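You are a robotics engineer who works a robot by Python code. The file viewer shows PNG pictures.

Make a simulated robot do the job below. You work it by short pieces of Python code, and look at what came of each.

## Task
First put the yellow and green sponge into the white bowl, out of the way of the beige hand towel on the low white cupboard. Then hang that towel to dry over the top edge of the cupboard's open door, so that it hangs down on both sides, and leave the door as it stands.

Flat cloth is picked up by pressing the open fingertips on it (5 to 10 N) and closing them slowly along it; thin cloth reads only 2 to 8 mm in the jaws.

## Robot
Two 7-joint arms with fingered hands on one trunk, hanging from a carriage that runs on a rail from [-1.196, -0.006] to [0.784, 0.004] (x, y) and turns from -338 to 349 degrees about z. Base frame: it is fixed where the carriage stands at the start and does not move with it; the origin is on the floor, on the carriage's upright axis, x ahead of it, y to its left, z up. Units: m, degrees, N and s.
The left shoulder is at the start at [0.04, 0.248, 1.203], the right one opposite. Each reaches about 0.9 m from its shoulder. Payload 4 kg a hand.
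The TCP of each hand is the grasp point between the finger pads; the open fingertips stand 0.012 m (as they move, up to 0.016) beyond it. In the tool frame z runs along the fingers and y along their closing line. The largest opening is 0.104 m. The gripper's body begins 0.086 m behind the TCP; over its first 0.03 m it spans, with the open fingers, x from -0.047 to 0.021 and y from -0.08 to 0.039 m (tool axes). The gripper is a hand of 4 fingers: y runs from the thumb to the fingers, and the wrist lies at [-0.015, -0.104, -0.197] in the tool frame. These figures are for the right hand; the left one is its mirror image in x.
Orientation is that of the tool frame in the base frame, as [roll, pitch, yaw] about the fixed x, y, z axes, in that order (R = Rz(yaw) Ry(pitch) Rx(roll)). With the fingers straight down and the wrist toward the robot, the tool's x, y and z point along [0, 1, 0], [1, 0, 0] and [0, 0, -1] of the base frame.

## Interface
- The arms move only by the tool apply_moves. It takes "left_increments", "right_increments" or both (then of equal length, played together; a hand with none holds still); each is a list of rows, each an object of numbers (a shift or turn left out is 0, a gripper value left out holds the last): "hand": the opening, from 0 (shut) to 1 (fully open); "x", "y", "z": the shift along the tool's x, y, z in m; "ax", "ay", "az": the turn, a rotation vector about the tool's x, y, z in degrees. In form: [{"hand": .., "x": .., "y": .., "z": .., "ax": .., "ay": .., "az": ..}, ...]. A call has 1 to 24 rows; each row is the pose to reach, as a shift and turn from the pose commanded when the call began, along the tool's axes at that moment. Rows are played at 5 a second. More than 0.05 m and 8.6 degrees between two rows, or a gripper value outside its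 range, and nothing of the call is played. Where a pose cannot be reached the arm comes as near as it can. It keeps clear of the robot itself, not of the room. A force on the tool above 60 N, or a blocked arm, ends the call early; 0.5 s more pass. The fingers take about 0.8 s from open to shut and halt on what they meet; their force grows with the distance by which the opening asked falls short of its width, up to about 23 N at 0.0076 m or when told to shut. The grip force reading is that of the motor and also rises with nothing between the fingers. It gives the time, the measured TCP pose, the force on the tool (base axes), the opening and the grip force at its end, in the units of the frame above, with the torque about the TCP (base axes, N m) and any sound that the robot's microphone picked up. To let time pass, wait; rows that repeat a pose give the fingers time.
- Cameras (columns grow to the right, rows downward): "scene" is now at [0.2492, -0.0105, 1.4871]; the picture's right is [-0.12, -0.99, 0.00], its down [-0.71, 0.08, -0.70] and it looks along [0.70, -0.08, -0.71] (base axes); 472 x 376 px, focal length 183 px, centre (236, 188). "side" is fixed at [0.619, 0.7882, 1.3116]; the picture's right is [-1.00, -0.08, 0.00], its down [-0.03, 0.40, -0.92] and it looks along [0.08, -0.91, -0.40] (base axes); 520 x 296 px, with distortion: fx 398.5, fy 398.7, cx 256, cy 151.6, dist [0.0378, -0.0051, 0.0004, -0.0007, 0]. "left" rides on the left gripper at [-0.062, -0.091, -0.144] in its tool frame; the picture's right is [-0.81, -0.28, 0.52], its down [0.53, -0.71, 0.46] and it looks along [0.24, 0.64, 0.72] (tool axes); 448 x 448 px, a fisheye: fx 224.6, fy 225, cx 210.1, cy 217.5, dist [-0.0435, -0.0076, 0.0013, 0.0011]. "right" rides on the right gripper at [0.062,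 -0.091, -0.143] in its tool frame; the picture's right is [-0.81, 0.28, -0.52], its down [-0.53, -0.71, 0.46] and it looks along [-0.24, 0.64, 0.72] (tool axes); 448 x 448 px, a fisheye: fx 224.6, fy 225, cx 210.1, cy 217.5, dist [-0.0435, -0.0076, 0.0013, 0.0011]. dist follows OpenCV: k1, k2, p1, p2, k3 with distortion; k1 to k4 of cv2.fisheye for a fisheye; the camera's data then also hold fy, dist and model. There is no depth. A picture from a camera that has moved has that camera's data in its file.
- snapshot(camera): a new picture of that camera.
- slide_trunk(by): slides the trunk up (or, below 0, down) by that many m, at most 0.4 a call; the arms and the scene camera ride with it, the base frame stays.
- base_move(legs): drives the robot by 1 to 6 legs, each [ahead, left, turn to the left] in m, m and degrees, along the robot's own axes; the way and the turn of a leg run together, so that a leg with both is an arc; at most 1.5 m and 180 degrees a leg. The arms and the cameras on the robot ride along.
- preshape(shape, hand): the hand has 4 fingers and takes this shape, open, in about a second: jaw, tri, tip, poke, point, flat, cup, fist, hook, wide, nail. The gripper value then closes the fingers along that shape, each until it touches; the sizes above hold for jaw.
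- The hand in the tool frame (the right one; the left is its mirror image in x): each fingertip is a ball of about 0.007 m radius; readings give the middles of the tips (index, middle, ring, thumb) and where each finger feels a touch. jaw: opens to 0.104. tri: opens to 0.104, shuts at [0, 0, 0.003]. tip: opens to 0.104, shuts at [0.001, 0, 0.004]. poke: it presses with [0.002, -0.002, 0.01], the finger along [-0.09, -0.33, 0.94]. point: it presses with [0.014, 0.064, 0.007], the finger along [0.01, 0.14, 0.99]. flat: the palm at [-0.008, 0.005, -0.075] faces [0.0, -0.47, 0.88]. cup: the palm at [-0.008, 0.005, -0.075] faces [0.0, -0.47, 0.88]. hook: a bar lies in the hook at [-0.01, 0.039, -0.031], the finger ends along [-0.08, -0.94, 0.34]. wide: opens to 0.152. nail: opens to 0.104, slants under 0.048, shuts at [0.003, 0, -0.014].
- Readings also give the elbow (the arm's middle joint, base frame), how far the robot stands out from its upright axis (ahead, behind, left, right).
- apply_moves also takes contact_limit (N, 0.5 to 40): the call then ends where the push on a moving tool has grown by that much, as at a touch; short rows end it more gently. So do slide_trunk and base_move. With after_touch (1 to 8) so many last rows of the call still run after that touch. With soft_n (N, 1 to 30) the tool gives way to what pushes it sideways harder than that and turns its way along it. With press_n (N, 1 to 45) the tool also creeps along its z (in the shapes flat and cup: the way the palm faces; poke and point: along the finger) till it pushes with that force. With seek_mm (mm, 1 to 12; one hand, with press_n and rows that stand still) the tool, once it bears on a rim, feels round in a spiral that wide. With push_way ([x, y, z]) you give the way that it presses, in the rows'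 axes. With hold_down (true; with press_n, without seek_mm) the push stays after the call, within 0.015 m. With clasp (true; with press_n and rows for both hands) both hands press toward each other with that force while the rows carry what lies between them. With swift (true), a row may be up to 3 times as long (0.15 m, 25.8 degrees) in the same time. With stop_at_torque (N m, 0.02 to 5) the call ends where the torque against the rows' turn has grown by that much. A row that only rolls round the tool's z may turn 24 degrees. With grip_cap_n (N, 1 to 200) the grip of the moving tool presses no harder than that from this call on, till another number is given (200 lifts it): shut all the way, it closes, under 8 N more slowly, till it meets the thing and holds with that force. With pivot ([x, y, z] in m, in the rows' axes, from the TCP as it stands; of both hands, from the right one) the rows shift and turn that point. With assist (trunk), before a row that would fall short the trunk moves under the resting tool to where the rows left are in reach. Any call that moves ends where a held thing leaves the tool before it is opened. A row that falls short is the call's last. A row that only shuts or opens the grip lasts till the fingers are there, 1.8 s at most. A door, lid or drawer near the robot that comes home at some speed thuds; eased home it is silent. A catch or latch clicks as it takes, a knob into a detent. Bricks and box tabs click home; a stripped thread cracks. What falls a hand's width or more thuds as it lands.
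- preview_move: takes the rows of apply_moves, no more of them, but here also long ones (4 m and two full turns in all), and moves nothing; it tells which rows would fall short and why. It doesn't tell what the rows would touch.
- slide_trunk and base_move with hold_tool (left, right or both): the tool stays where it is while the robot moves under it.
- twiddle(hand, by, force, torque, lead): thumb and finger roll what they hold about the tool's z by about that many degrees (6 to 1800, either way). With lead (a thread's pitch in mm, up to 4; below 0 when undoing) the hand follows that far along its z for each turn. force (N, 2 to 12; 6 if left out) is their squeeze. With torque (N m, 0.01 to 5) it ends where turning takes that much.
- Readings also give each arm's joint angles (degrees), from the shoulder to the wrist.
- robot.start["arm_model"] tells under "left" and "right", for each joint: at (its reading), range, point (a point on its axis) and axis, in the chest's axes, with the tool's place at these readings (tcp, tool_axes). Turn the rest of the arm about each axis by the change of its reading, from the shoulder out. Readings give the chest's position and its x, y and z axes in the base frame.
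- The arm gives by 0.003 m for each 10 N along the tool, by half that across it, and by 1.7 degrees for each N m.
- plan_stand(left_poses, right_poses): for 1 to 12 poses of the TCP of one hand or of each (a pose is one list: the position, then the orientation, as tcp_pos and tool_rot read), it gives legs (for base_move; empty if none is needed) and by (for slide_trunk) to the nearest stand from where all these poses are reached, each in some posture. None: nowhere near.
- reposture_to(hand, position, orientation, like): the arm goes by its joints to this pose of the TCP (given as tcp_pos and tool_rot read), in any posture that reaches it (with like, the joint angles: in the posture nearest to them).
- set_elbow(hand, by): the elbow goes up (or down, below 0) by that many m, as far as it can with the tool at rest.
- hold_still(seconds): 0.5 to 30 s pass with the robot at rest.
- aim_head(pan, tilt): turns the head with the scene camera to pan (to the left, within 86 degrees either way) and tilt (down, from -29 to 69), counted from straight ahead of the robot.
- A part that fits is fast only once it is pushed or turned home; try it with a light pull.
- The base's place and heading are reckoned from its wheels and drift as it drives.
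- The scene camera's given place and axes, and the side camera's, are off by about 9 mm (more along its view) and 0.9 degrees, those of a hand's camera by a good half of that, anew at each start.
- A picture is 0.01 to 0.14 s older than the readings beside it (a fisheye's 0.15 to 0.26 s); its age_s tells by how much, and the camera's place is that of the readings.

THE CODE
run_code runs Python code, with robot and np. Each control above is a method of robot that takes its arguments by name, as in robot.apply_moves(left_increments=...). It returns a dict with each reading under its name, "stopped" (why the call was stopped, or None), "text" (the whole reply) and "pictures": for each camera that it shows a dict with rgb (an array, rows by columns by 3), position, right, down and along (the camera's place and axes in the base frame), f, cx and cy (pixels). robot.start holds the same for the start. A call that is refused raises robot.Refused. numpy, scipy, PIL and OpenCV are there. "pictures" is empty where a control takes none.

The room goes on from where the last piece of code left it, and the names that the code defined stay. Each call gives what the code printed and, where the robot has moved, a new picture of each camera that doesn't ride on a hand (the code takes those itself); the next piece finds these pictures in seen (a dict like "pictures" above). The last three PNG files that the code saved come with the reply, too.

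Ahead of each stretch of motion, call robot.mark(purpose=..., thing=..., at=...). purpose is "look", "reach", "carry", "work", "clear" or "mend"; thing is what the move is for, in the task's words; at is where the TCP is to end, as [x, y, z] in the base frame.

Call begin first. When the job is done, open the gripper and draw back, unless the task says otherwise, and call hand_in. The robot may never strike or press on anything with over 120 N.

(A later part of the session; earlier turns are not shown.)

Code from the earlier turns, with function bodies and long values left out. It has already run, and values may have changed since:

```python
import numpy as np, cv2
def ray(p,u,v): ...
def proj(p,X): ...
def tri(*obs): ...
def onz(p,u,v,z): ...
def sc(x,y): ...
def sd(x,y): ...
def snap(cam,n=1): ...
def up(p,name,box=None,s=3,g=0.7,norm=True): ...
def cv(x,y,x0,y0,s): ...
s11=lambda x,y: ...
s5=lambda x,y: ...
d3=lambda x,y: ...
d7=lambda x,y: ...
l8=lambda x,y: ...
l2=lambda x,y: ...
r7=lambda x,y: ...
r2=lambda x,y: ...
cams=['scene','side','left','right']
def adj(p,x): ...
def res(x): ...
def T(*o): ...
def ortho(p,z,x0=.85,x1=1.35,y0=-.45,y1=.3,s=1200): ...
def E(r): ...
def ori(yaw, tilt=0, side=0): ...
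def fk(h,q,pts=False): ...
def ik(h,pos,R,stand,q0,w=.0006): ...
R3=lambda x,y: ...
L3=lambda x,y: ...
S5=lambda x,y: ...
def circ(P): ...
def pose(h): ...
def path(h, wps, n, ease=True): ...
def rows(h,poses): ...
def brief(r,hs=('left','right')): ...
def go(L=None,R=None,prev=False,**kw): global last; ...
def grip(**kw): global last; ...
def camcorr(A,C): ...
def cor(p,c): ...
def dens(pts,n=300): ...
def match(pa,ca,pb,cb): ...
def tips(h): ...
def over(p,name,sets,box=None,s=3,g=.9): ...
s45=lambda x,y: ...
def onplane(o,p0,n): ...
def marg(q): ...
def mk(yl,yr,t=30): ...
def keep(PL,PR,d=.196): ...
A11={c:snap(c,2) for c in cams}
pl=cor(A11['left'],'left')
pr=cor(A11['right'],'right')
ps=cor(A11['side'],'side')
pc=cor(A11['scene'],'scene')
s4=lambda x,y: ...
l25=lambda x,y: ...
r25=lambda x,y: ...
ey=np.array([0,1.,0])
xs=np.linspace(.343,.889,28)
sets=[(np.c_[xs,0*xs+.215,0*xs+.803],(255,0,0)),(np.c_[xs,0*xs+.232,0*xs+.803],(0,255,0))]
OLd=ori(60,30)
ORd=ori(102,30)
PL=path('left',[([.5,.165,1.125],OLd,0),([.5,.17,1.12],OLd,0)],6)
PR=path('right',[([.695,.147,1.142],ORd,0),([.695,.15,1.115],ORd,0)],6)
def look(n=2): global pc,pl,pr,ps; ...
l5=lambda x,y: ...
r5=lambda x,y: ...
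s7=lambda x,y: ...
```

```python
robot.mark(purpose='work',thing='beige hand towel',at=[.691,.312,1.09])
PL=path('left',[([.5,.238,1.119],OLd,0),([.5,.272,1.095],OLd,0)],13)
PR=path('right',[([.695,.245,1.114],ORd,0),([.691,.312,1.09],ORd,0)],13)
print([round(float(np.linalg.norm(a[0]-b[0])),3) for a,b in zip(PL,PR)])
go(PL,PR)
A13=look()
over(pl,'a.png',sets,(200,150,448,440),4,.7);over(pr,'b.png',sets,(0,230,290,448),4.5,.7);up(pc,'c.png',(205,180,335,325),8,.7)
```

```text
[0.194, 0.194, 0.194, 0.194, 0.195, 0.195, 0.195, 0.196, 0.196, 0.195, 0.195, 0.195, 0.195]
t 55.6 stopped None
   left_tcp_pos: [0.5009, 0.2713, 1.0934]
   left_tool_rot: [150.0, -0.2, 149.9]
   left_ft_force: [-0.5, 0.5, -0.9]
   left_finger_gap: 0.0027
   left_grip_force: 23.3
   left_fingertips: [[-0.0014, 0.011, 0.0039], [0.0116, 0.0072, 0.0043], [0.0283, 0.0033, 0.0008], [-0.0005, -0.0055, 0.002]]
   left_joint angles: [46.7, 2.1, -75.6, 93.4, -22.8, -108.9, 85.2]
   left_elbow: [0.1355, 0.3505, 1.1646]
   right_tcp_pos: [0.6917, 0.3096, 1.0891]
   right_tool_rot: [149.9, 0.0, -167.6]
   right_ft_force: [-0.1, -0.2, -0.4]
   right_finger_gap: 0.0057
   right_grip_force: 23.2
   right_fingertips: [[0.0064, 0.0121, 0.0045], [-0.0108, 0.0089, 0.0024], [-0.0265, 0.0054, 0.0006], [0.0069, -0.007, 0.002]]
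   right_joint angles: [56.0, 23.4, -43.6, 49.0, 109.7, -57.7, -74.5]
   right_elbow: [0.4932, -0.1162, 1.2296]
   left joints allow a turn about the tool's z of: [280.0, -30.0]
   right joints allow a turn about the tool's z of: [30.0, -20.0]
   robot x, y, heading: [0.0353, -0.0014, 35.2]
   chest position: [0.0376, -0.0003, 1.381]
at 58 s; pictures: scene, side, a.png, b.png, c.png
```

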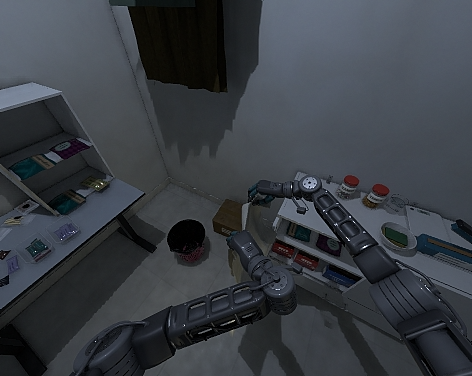

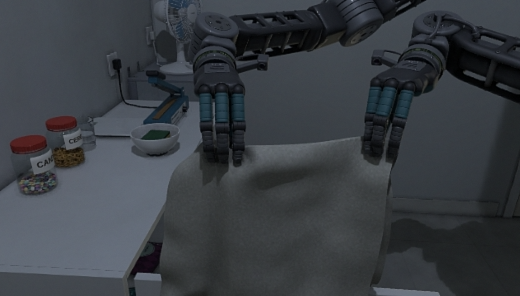

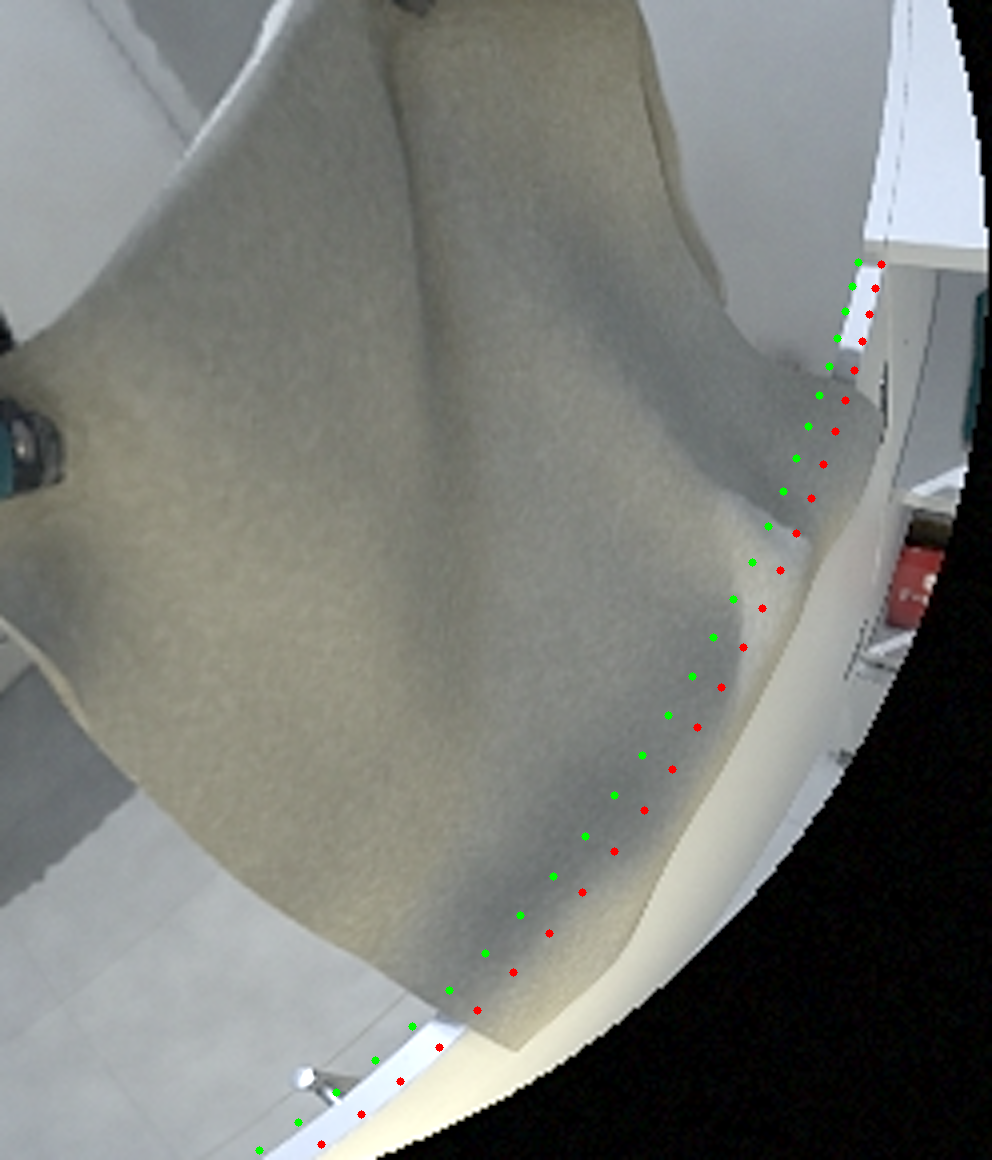

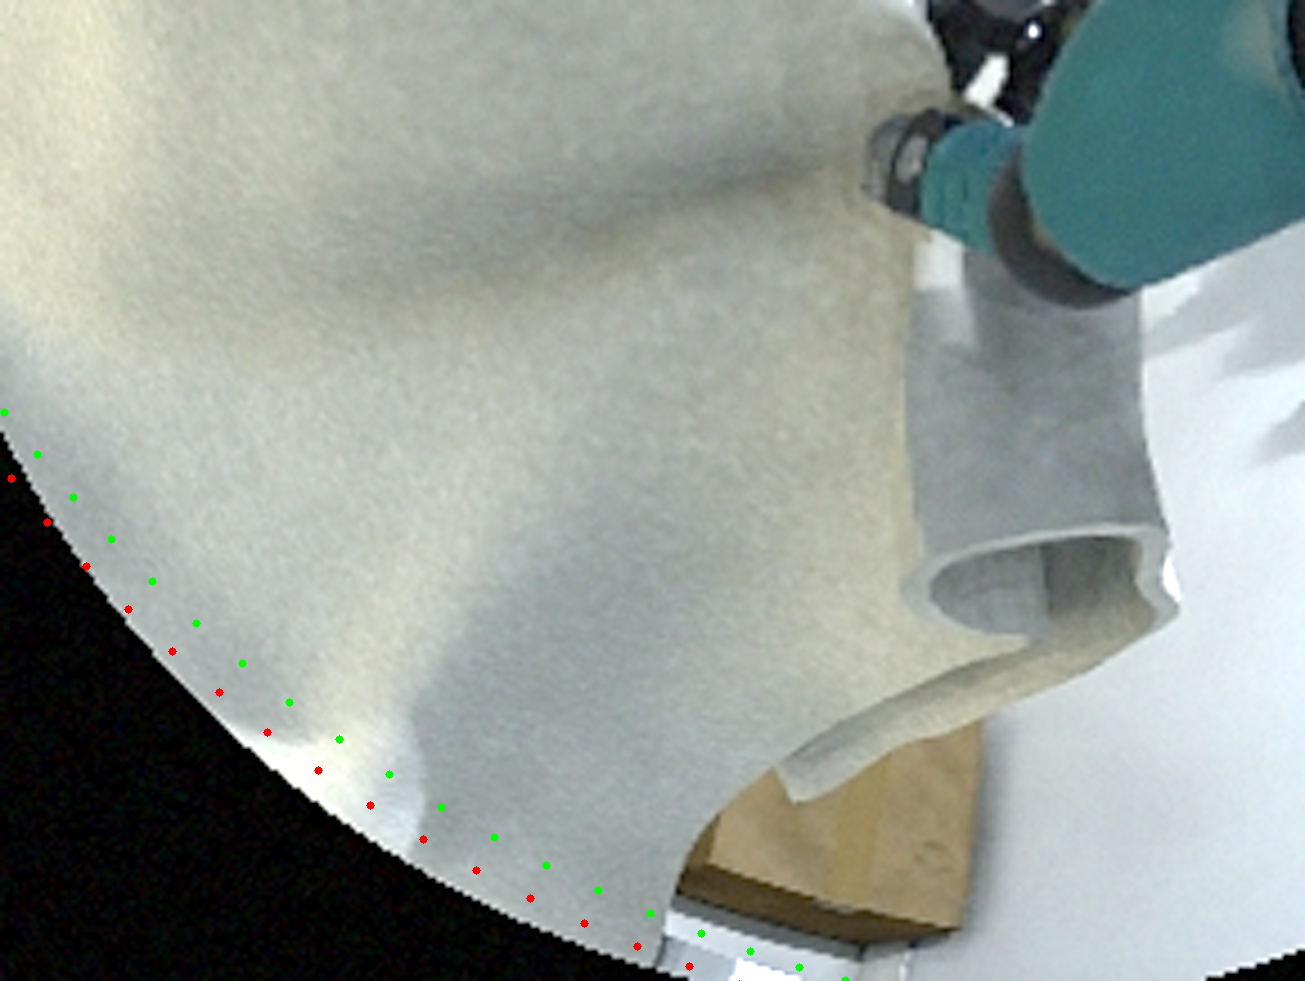

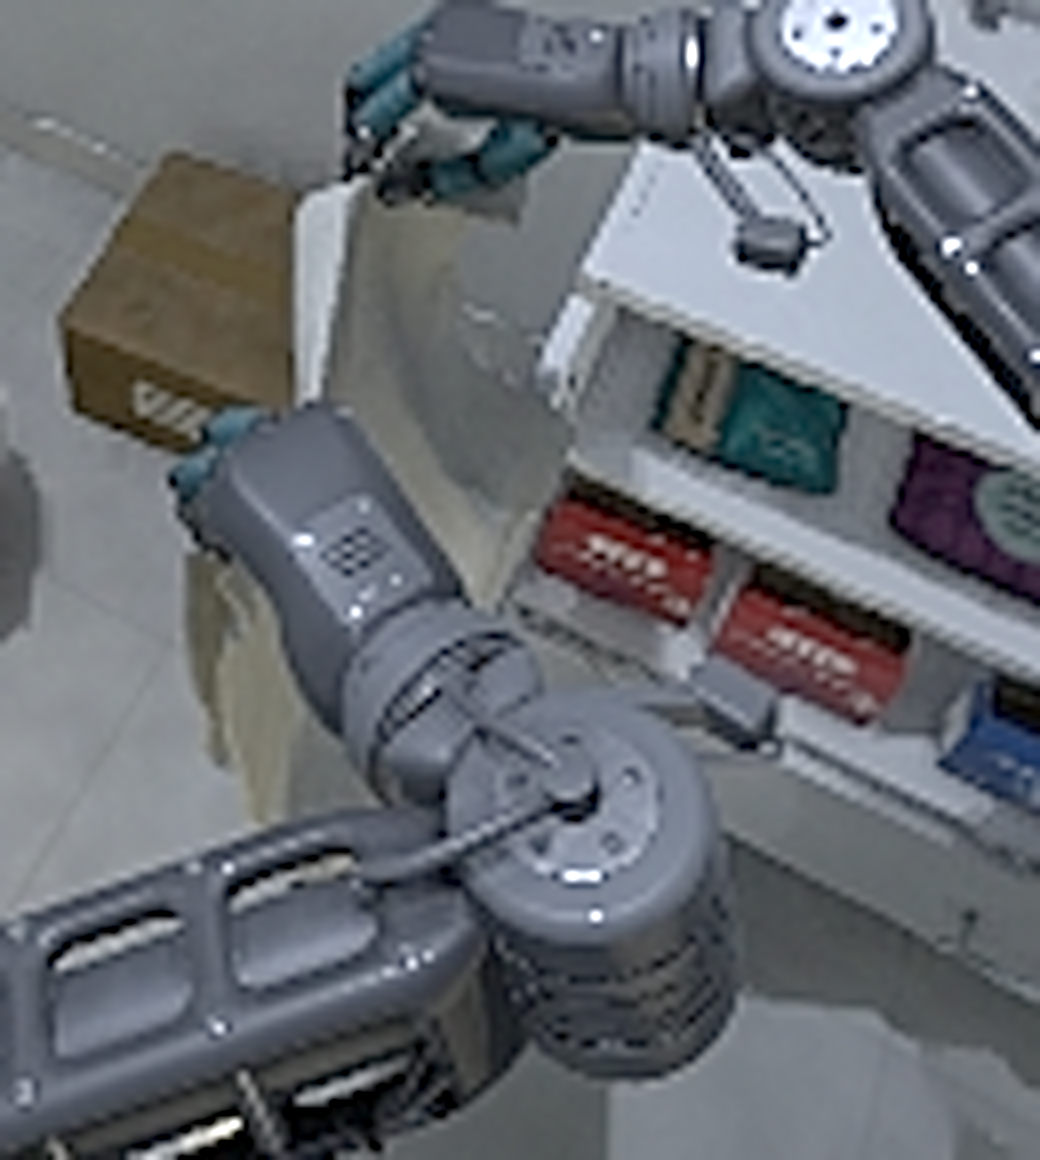

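```python
l4=lambda x,y:(pl,)+cv(x,y,200,150,4)
r45=lambda x,y:(pr,)+cv(x,y,0,230,4.5)
c8=lambda x,y:(pc,)+cv(x,y,205,180,8)
print('backR',tri(l4(724,300),r45(795,803)))
print('backL',onplane(c8(218,770),np.array([.475,0,0]),np.array([1.,0,0])),onz(*c8(218,770),.80))
for n_,o in[('fL',l4(515,1050)),('fM',l4(730,750)),('fW',l4(815,570)),('fR',l4(882,420))]:
    print(n_,[onplane(o,np.array([0,y,0]),ey) for y in(.19,.2,.21)])
print('door tip',onz(pl,*cv(262,1158,200,150,4),.803))
up(ps,'a.png',(120,120,460,296),4,1)
```

```text
backR (array([0.8106, 0.2964, 0.8389]), [0.0014, 0.0014])
backL [0.475 0.282 0.85 ] [0.489 0.291 0.8  ]
fL [array([0.46, 0.19, 0.79]), array([0.457, 0.2  , 0.743]), array([0.455, 0.21 , 0.696])]
fM [array([0.596, 0.19 , 0.82 ]), array([0.611, 0.2  , 0.778]), array([0.625, 0.21 , 0.735])]
fW [array([0.675, 0.19 , 0.831]), array([0.699, 0.2  , 0.789]), array([0.724, 0.21 , 0.747])]
fR [array([0.785, 0.19 , 0.796]), array([0.823, 0.2  , 0.75 ]), array([0.86 , 0.21 , 0.704])]
door tip [0.3616 0.2274 0.803 ]
at 58 s; pictures: a.png
```

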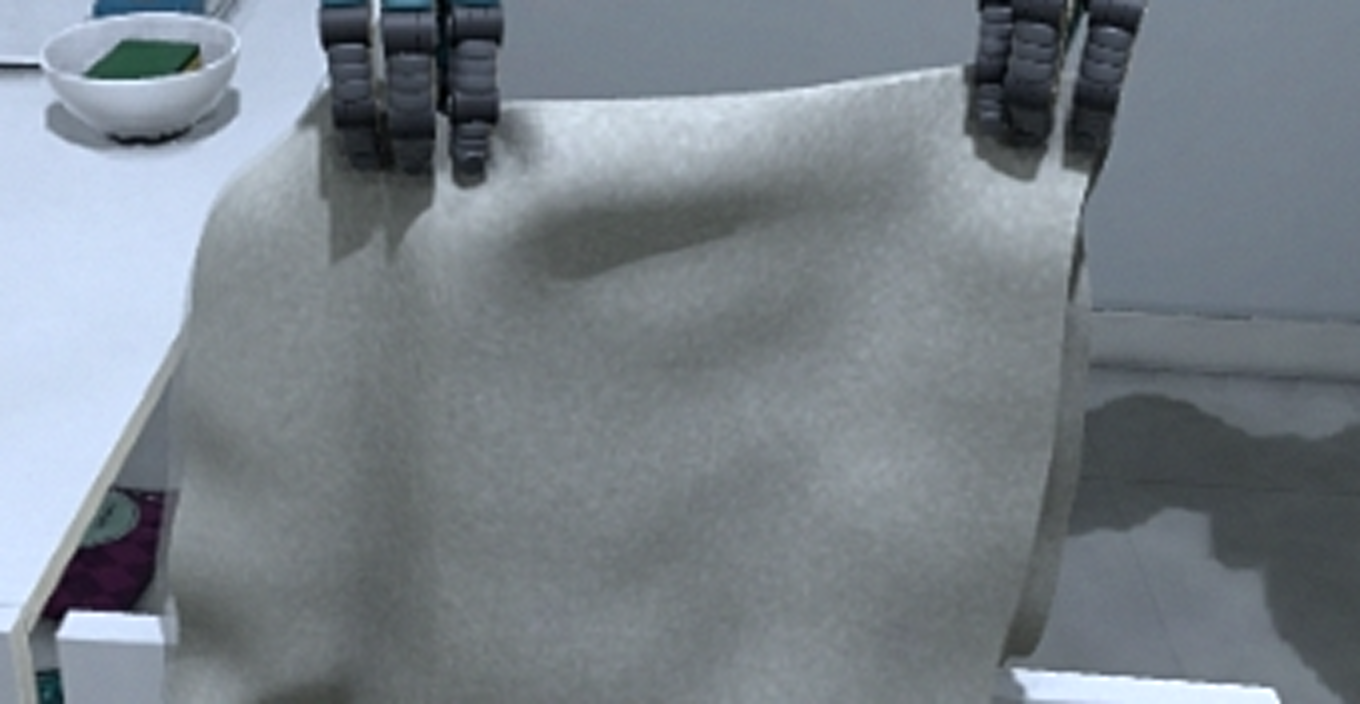

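```python
robot.mark(purpose='work',thing='beige hand towel',at=[.694,.243,1.03])
PL=path('left',[([.5,.228,1.085],OLd,0),([.5,.212,1.035],OLd,0)],9)
PR=path('right',[([.692,.264,1.078],ORd,0),([.694,.243,1.03],ORd,0)],9)
go(PL,PR)
A14=look()
over(pl,'a.png',sets,(200,130,448,440),4,.7);over(pr,'b.png',sets,(0,200,290,448),4.5,.7);up(pc,'c.png',(205,180,335,325),8,.7)
```

```text
t 60.4 stopped None
   left_tcp_pos: [0.5002, 0.2129, 1.036]
   left_tool_rot: [150.3, 0.3, 150.4]
   left_ft_force: [0.8, -0.3, -0.2]
   left_finger_gap: 0.0027
   left_grip_force: 23.2
   left_fingertips: [[-0.0014, 0.011, 0.0039], [0.0116, 0.0072, 0.0043], [0.0283, 0.0033, 0.0008], [-0.0005, -0.0055, 0.002]]
   left_joint angles: [46.4, -4.9, -85.2, 83.3, -20.2, -109.8, 96.5]
   left_elbow: [0.1513, 0.3141, 1.1645]
   right_tcp_pos: [0.6944, 0.2438, 1.0318]
   right_tool_rot: [149.8, -0.1, -168.3]
   right_ft_force: [0.1, 0.4, -1.1]
   right_finger_gap: 0.0057
   right_grip_force: 23.1
   right_fingertips: [[0.0069, 0.0126, 0.0051], [-0.0108, 0.0089, 0.0024], [-0.0265, 0.0054, 0.0006], [0.0069, -0.007, 0.002]]
   right_joint angles: [47.2, 30.3, -42.0, 53.9, 114.6, -57.4, -81.2]
   right_elbow: [0.4826, -0.1677, 1.1998]
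   left joints allow a turn about the tool's z of: [240.0, -20.0]
   right joints allow a turn about the tool's z of: [30.0, -30.0]
   robot x, y, heading: [0.0353, -0.0014, 35.2]
   chest position: [0.0376, -0.0002, 1.3811]
at 61 s; pictures: scene, side, a.png, b.png, c.png
```

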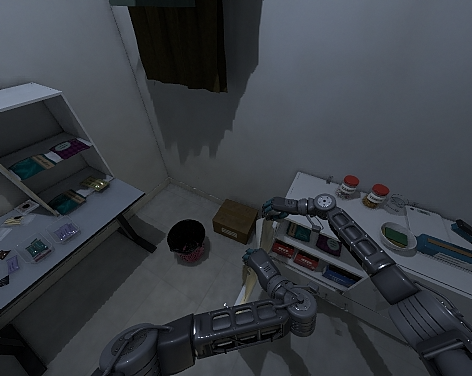

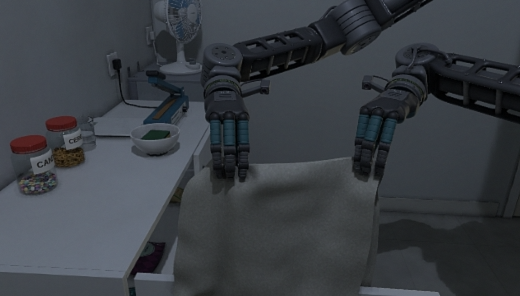

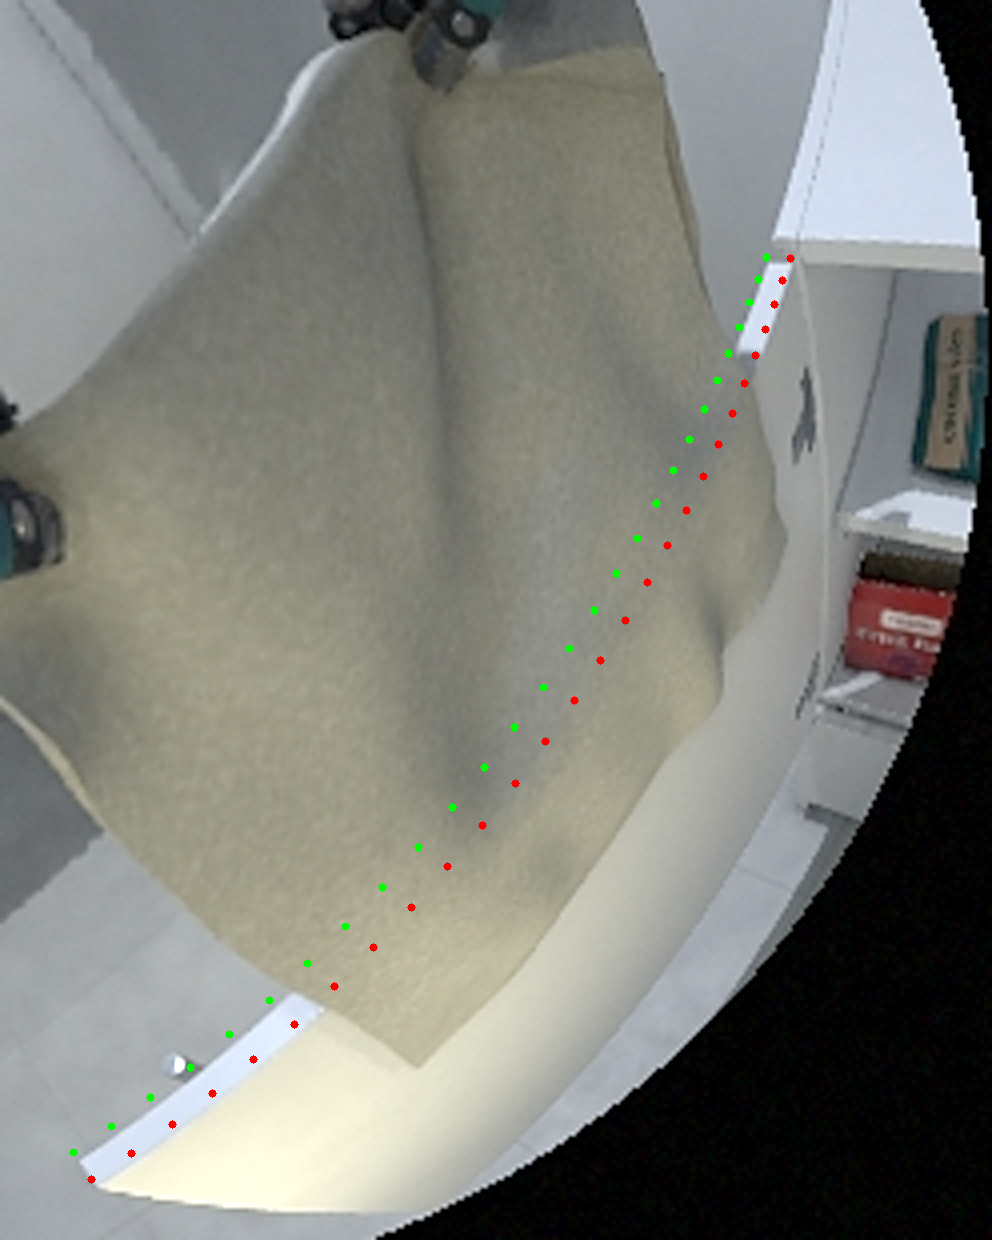

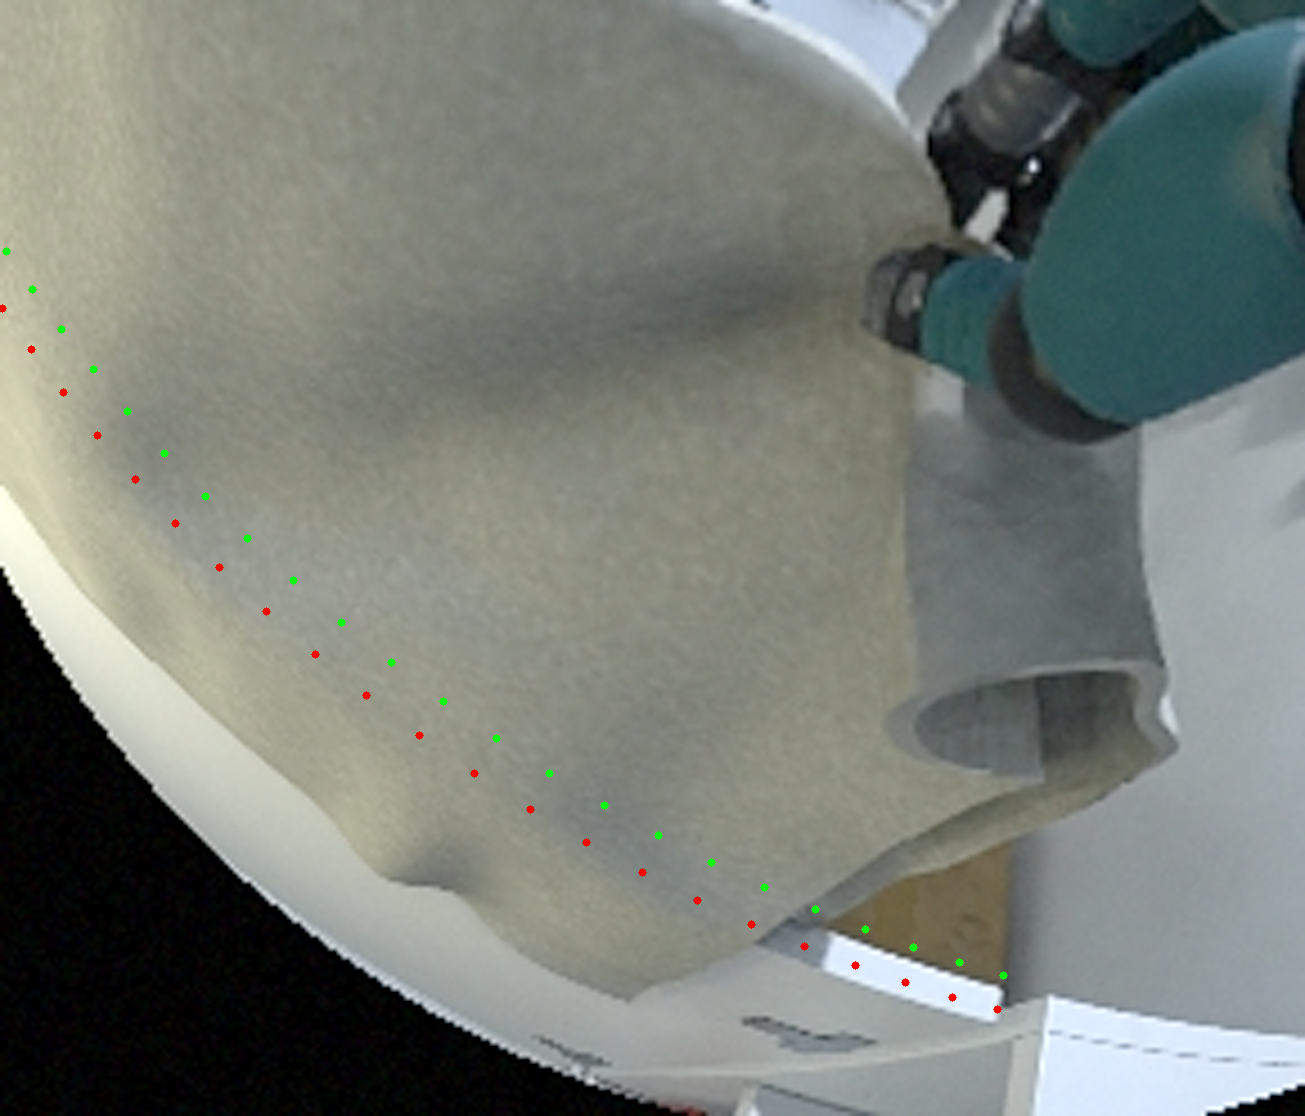

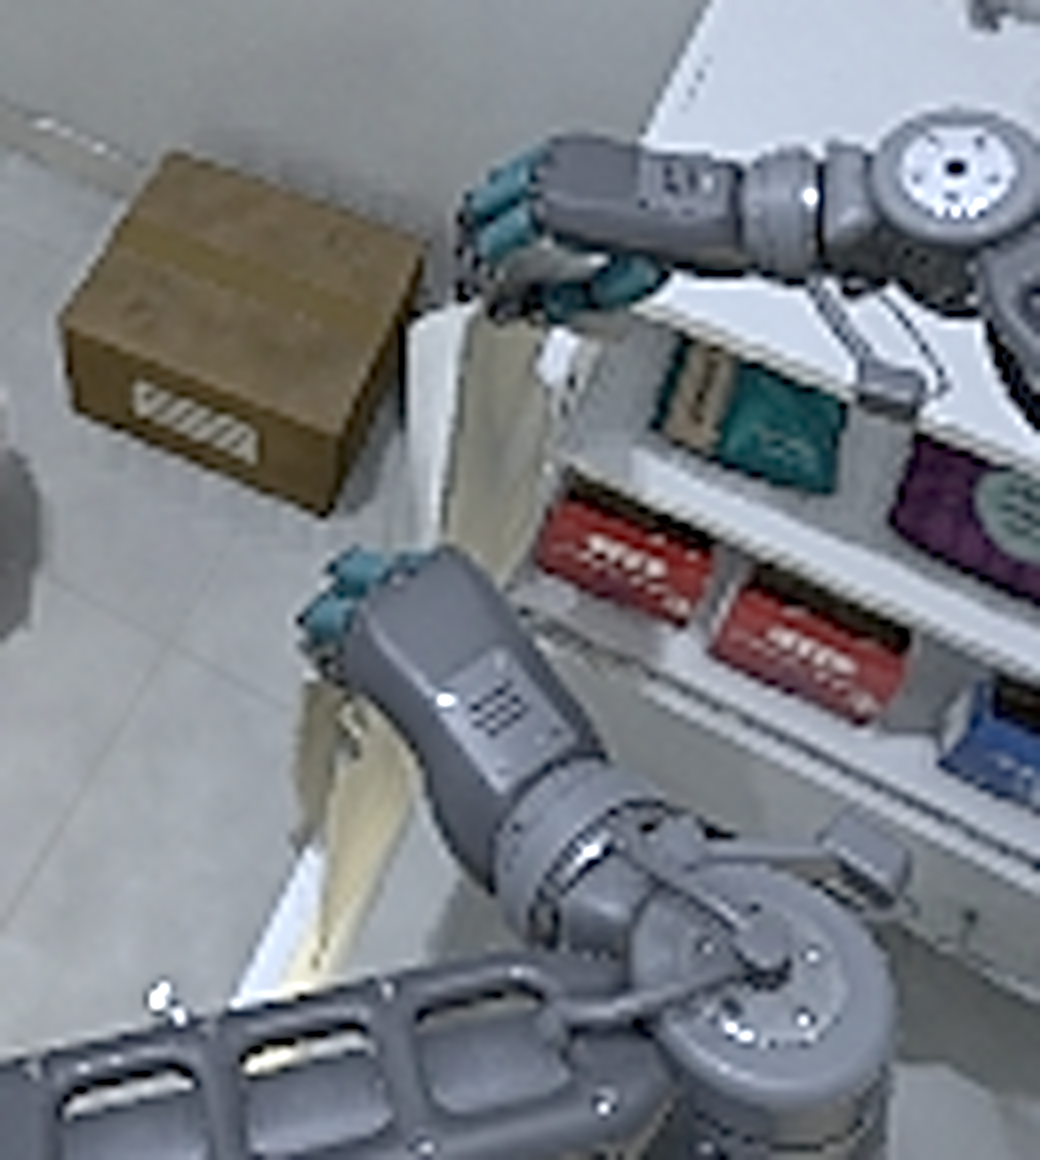

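```python
robot.mark(purpose='work',thing='beige hand towel',at=[.695,.224,.838])
go(path('left',[([.5,.216,1.0],OLd,0)],4),path('right',[([.695,.224,1.0],ORd,0)],4))
last=robot.slide_trunk(by=-0.162);brief(last)
A15=look()
over(pl,'a.png',sets,(130,60,448,440),3,.7);over(pr,'b.png',sets,(0,100,330,448),3.5,.7);up(pc,'c.png',(185,180,335,345),7,.7)
```

```text
t 62.7 stopped None
   left_tcp_pos: [0.5005, 0.2157, 1.001]
   left_tool_rot: [150.0, -0.2, 149.9]
   left_ft_force: [0.4, 0.3, 0.0]
   left_finger_gap: 0.0027
   left_grip_force: 23.2
   left_fingertips: [[-0.0014, 0.011, 0.0039], [0.0116, 0.0072, 0.0043], [0.0283, 0.0033, 0.0008], [-0.0005, -0.0055, 0.002]]
   left_joint angles: [45.0, -4.8, -87.5, 79.2, -20.4, -106.4, 99.7]
   left_elbow: [0.1464, 0.3115, 1.1573]
   right_tcp_pos: [0.694, 0.2241, 1.0006]
   right_tool_rot: [150.4, 0.2, -168.1]
   right_ft_force: [-1.3, 0.1, -1.4]
   right_finger_gap: 0.0057
   right_grip_force: 22.9
   right_fingertips: [[0.0069, 0.0128, 0.0039], [-0.0108, 0.0089, 0.0024], [-0.0265, 0.0054, 0.0006], [0.0069, -0.007, 0.002]]
   right_joint angles: [44.8, 30.4, -40.6, 51.5, 115.4, -58.9, -85.8]
   right_elbow: [0.479, -0.1711, 1.1917]
   left joints allow a turn about the tool's z of: [230.0, -30.0]
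   right joints allow a turn about the tool's z of: [40.0, -20.0]
   robot x, y, heading: [0.0353, -0.0014, 35.2]
   chest position: [0.0368, -0.0002, 1.3817]
t 65.6 stopped None
   left_tcp_pos: [0.5011, 0.2169, 0.8388]
   left_tool_rot: [150.0, -0.2, 149.9]
   left_ft_force: [-0.1, 0.0, -0.2]
   left_finger_gap: 0.0027
   left_grip_force: 23.2
   left_fingertips: [[-0.0014, 0.011, 0.0039], [0.0116, 0.0072, 0.0043], [0.0283, 0.0033, 0.0008], [-0.0005, -0.0055, 0.002]]
   left_joint angles: [45.0, -4.8, -87.4, 79.3, -20.4, -106.4, 99.7]
   left_elbow: [0.1462, 0.3081, 0.9943]
   right_tcp_pos: [0.6949, 0.2237, 0.8386]
   right_tool_rot: [150.4, 0.2, -168.1]
   right_ft_force: [0.1, -0.4, 0.4]
   right_finger_gap: 0.0057
   right_grip_force: 23.2
   right_fingertips: [[0.0069, 0.0128, 0.0039], [-0.0108, 0.0089, 0.0024], [-0.0265, 0.0054, 0.0006], [0.0069, -0.007, 0.002]]
   right_joint angles: [45.1, 30.6, -41.3, 51.4, 116.1, -58.8, -86.0]
   right_elbow: [0.4791, -0.1744, 1.0298]
   robot x, y, heading: [0.0354, -0.0014, 35.2]
   chest position: [0.0367, -0.0011, 1.2193]
at 67 s; pictures: scene, side, a.png, b.png, c.png
```

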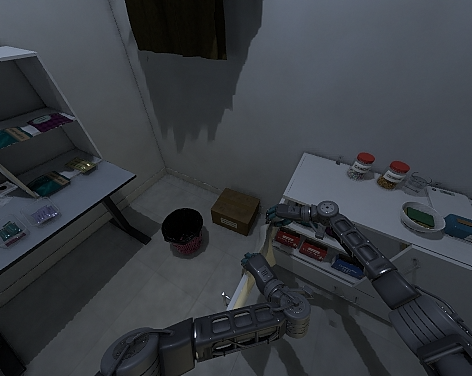

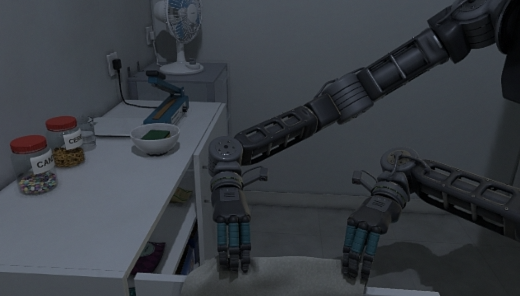

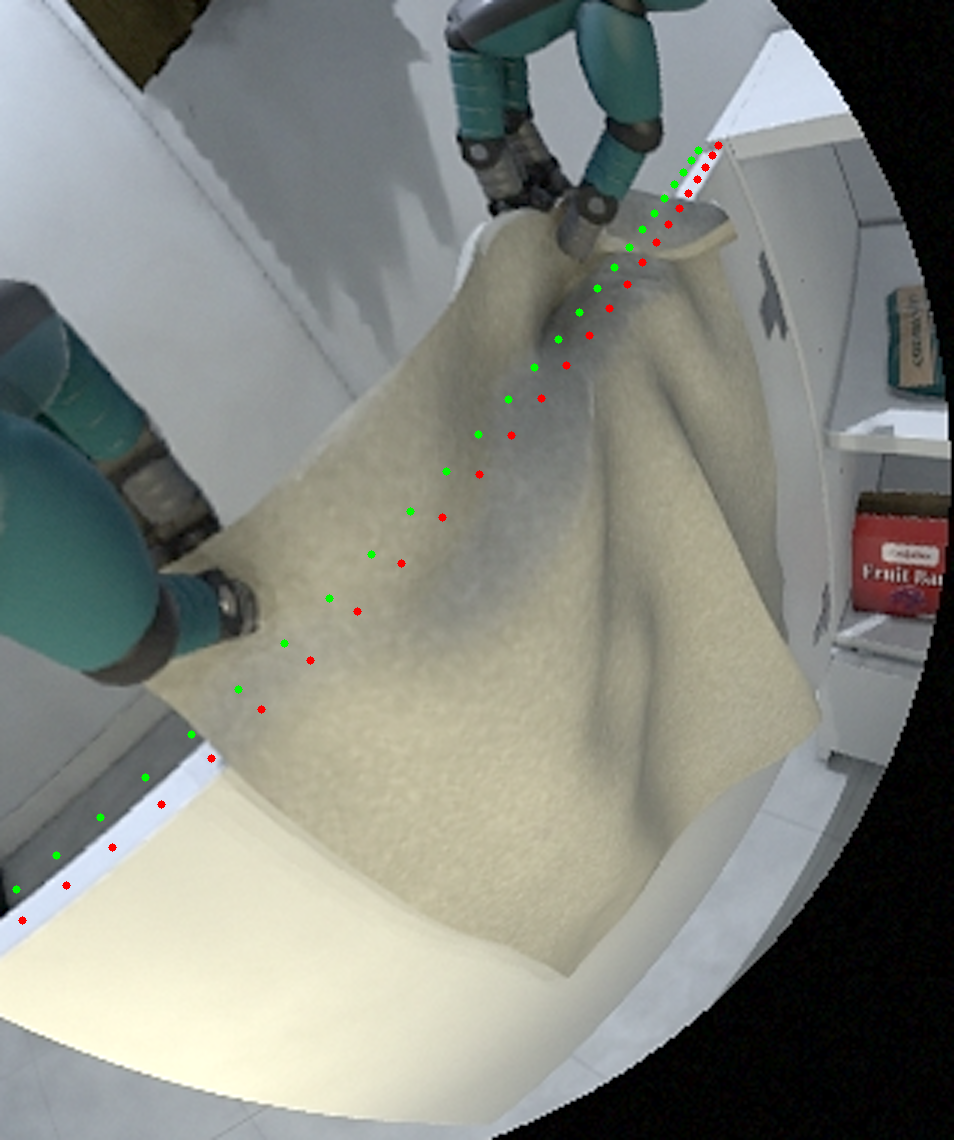

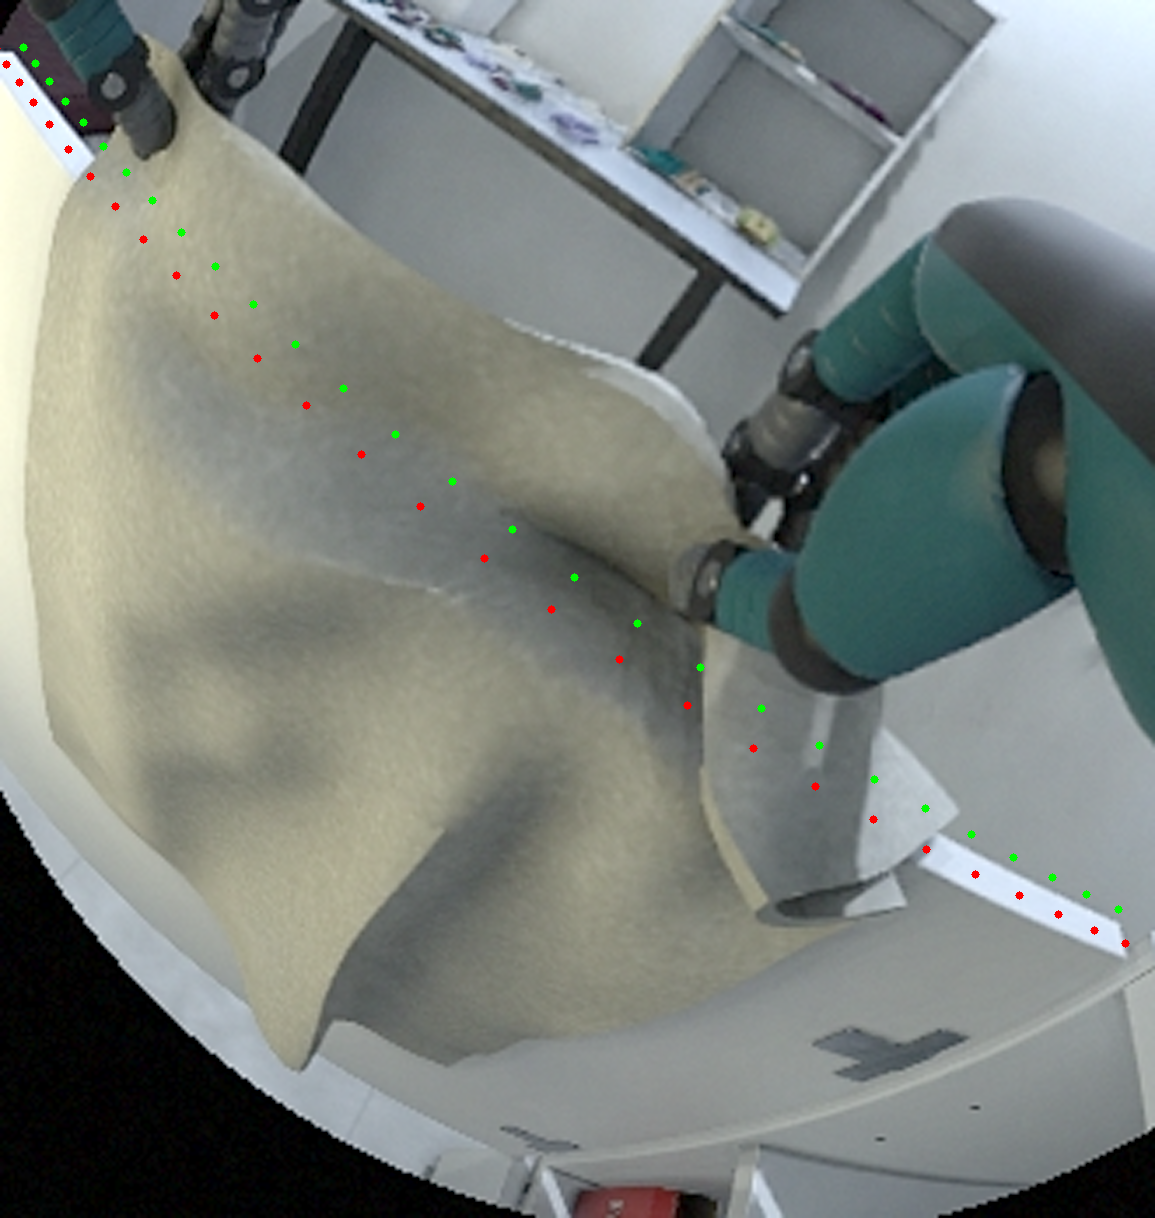

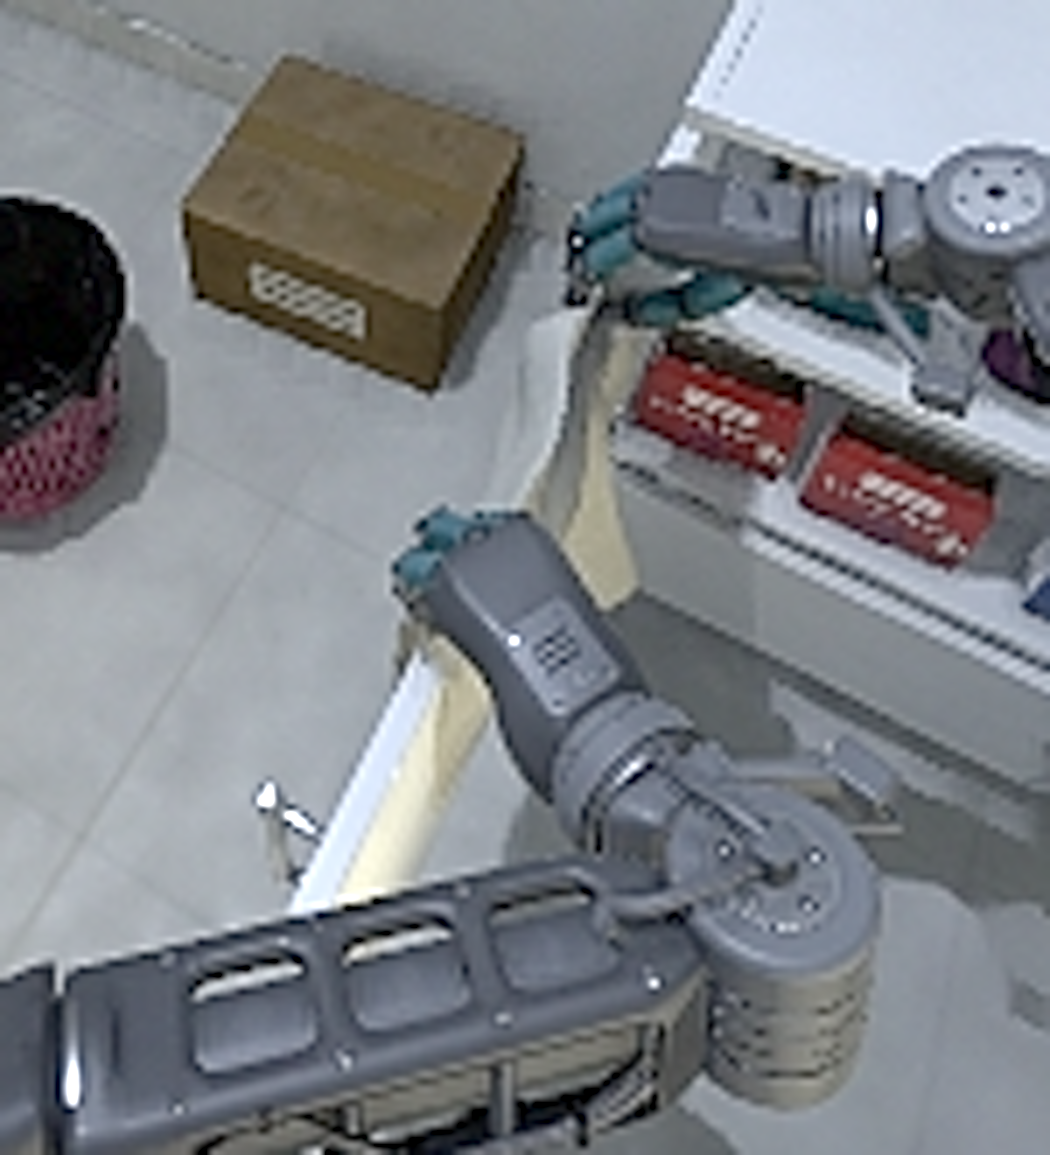

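```python
robot.mark(purpose='work',thing='beige hand towel',at=[.694,.263,.834])
go(path('left',[([.501,.24,.834],OLd,0)],4),path('right',[([.694,.263,.834],ORd,0)],4))
A16=look(1)
up(pl,'a.png',(130,60,448,440),3,.7);up(pr,'b.png',(0,100,330,448),3.5,.7)
```

```text
t 68.1 stopped None
   left_tcp_pos: [0.5011, 0.2389, 0.833]
   left_tool_rot: [150.0, -0.2, 149.9]
   left_ft_force: [1.0, 1.3, -0.3]
   left_finger_gap: 0.0027
   left_grip_force: 23.8
   left_fingertips: [[-0.0014, 0.011, 0.0039], [0.0116, 0.0072, 0.0043], [0.0283, 0.0033, 0.0008], [-0.0005, -0.0055, 0.002]]
   left_joint angles: [45.1, -1.9, -86.6, 80.3, -20.3, -104.4, 99.6]
   left_elbow: [0.1417, 0.3252, 0.9971]
   right_tcp_pos: [0.6938, 0.2631, 0.8332]
   right_tool_rot: [149.8, 0.0, -167.9]
   right_ft_force: [-0.2, -0.2, -0.4]
   right_finger_gap: 0.0057
   right_grip_force: 23.1
   right_fingertips: [[0.0073, 0.0126, 0.0055], [-0.0108, 0.0089, 0.0024], [-0.0265, 0.0054, 0.0006], [0.0069, -0.007, 0.002]]
   right_joint angles: [49.3, 23.4, -41.6, 41.6, 114.8, -59.0, -88.8]
   right_elbow: [0.4824, -0.1288, 1.0378]
   left joints allow a turn about the tool's z of: [240.0, -30.0]
   right joints allow a turn about the tool's z of: [40.0, -10.0]
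   robot x, y, heading: [0.0353, -0.0014, 35.2]
   chest position: [0.0367, -0.0012, 1.2193]
at 70 s; pictures: scene, side, a.png, b.png
```

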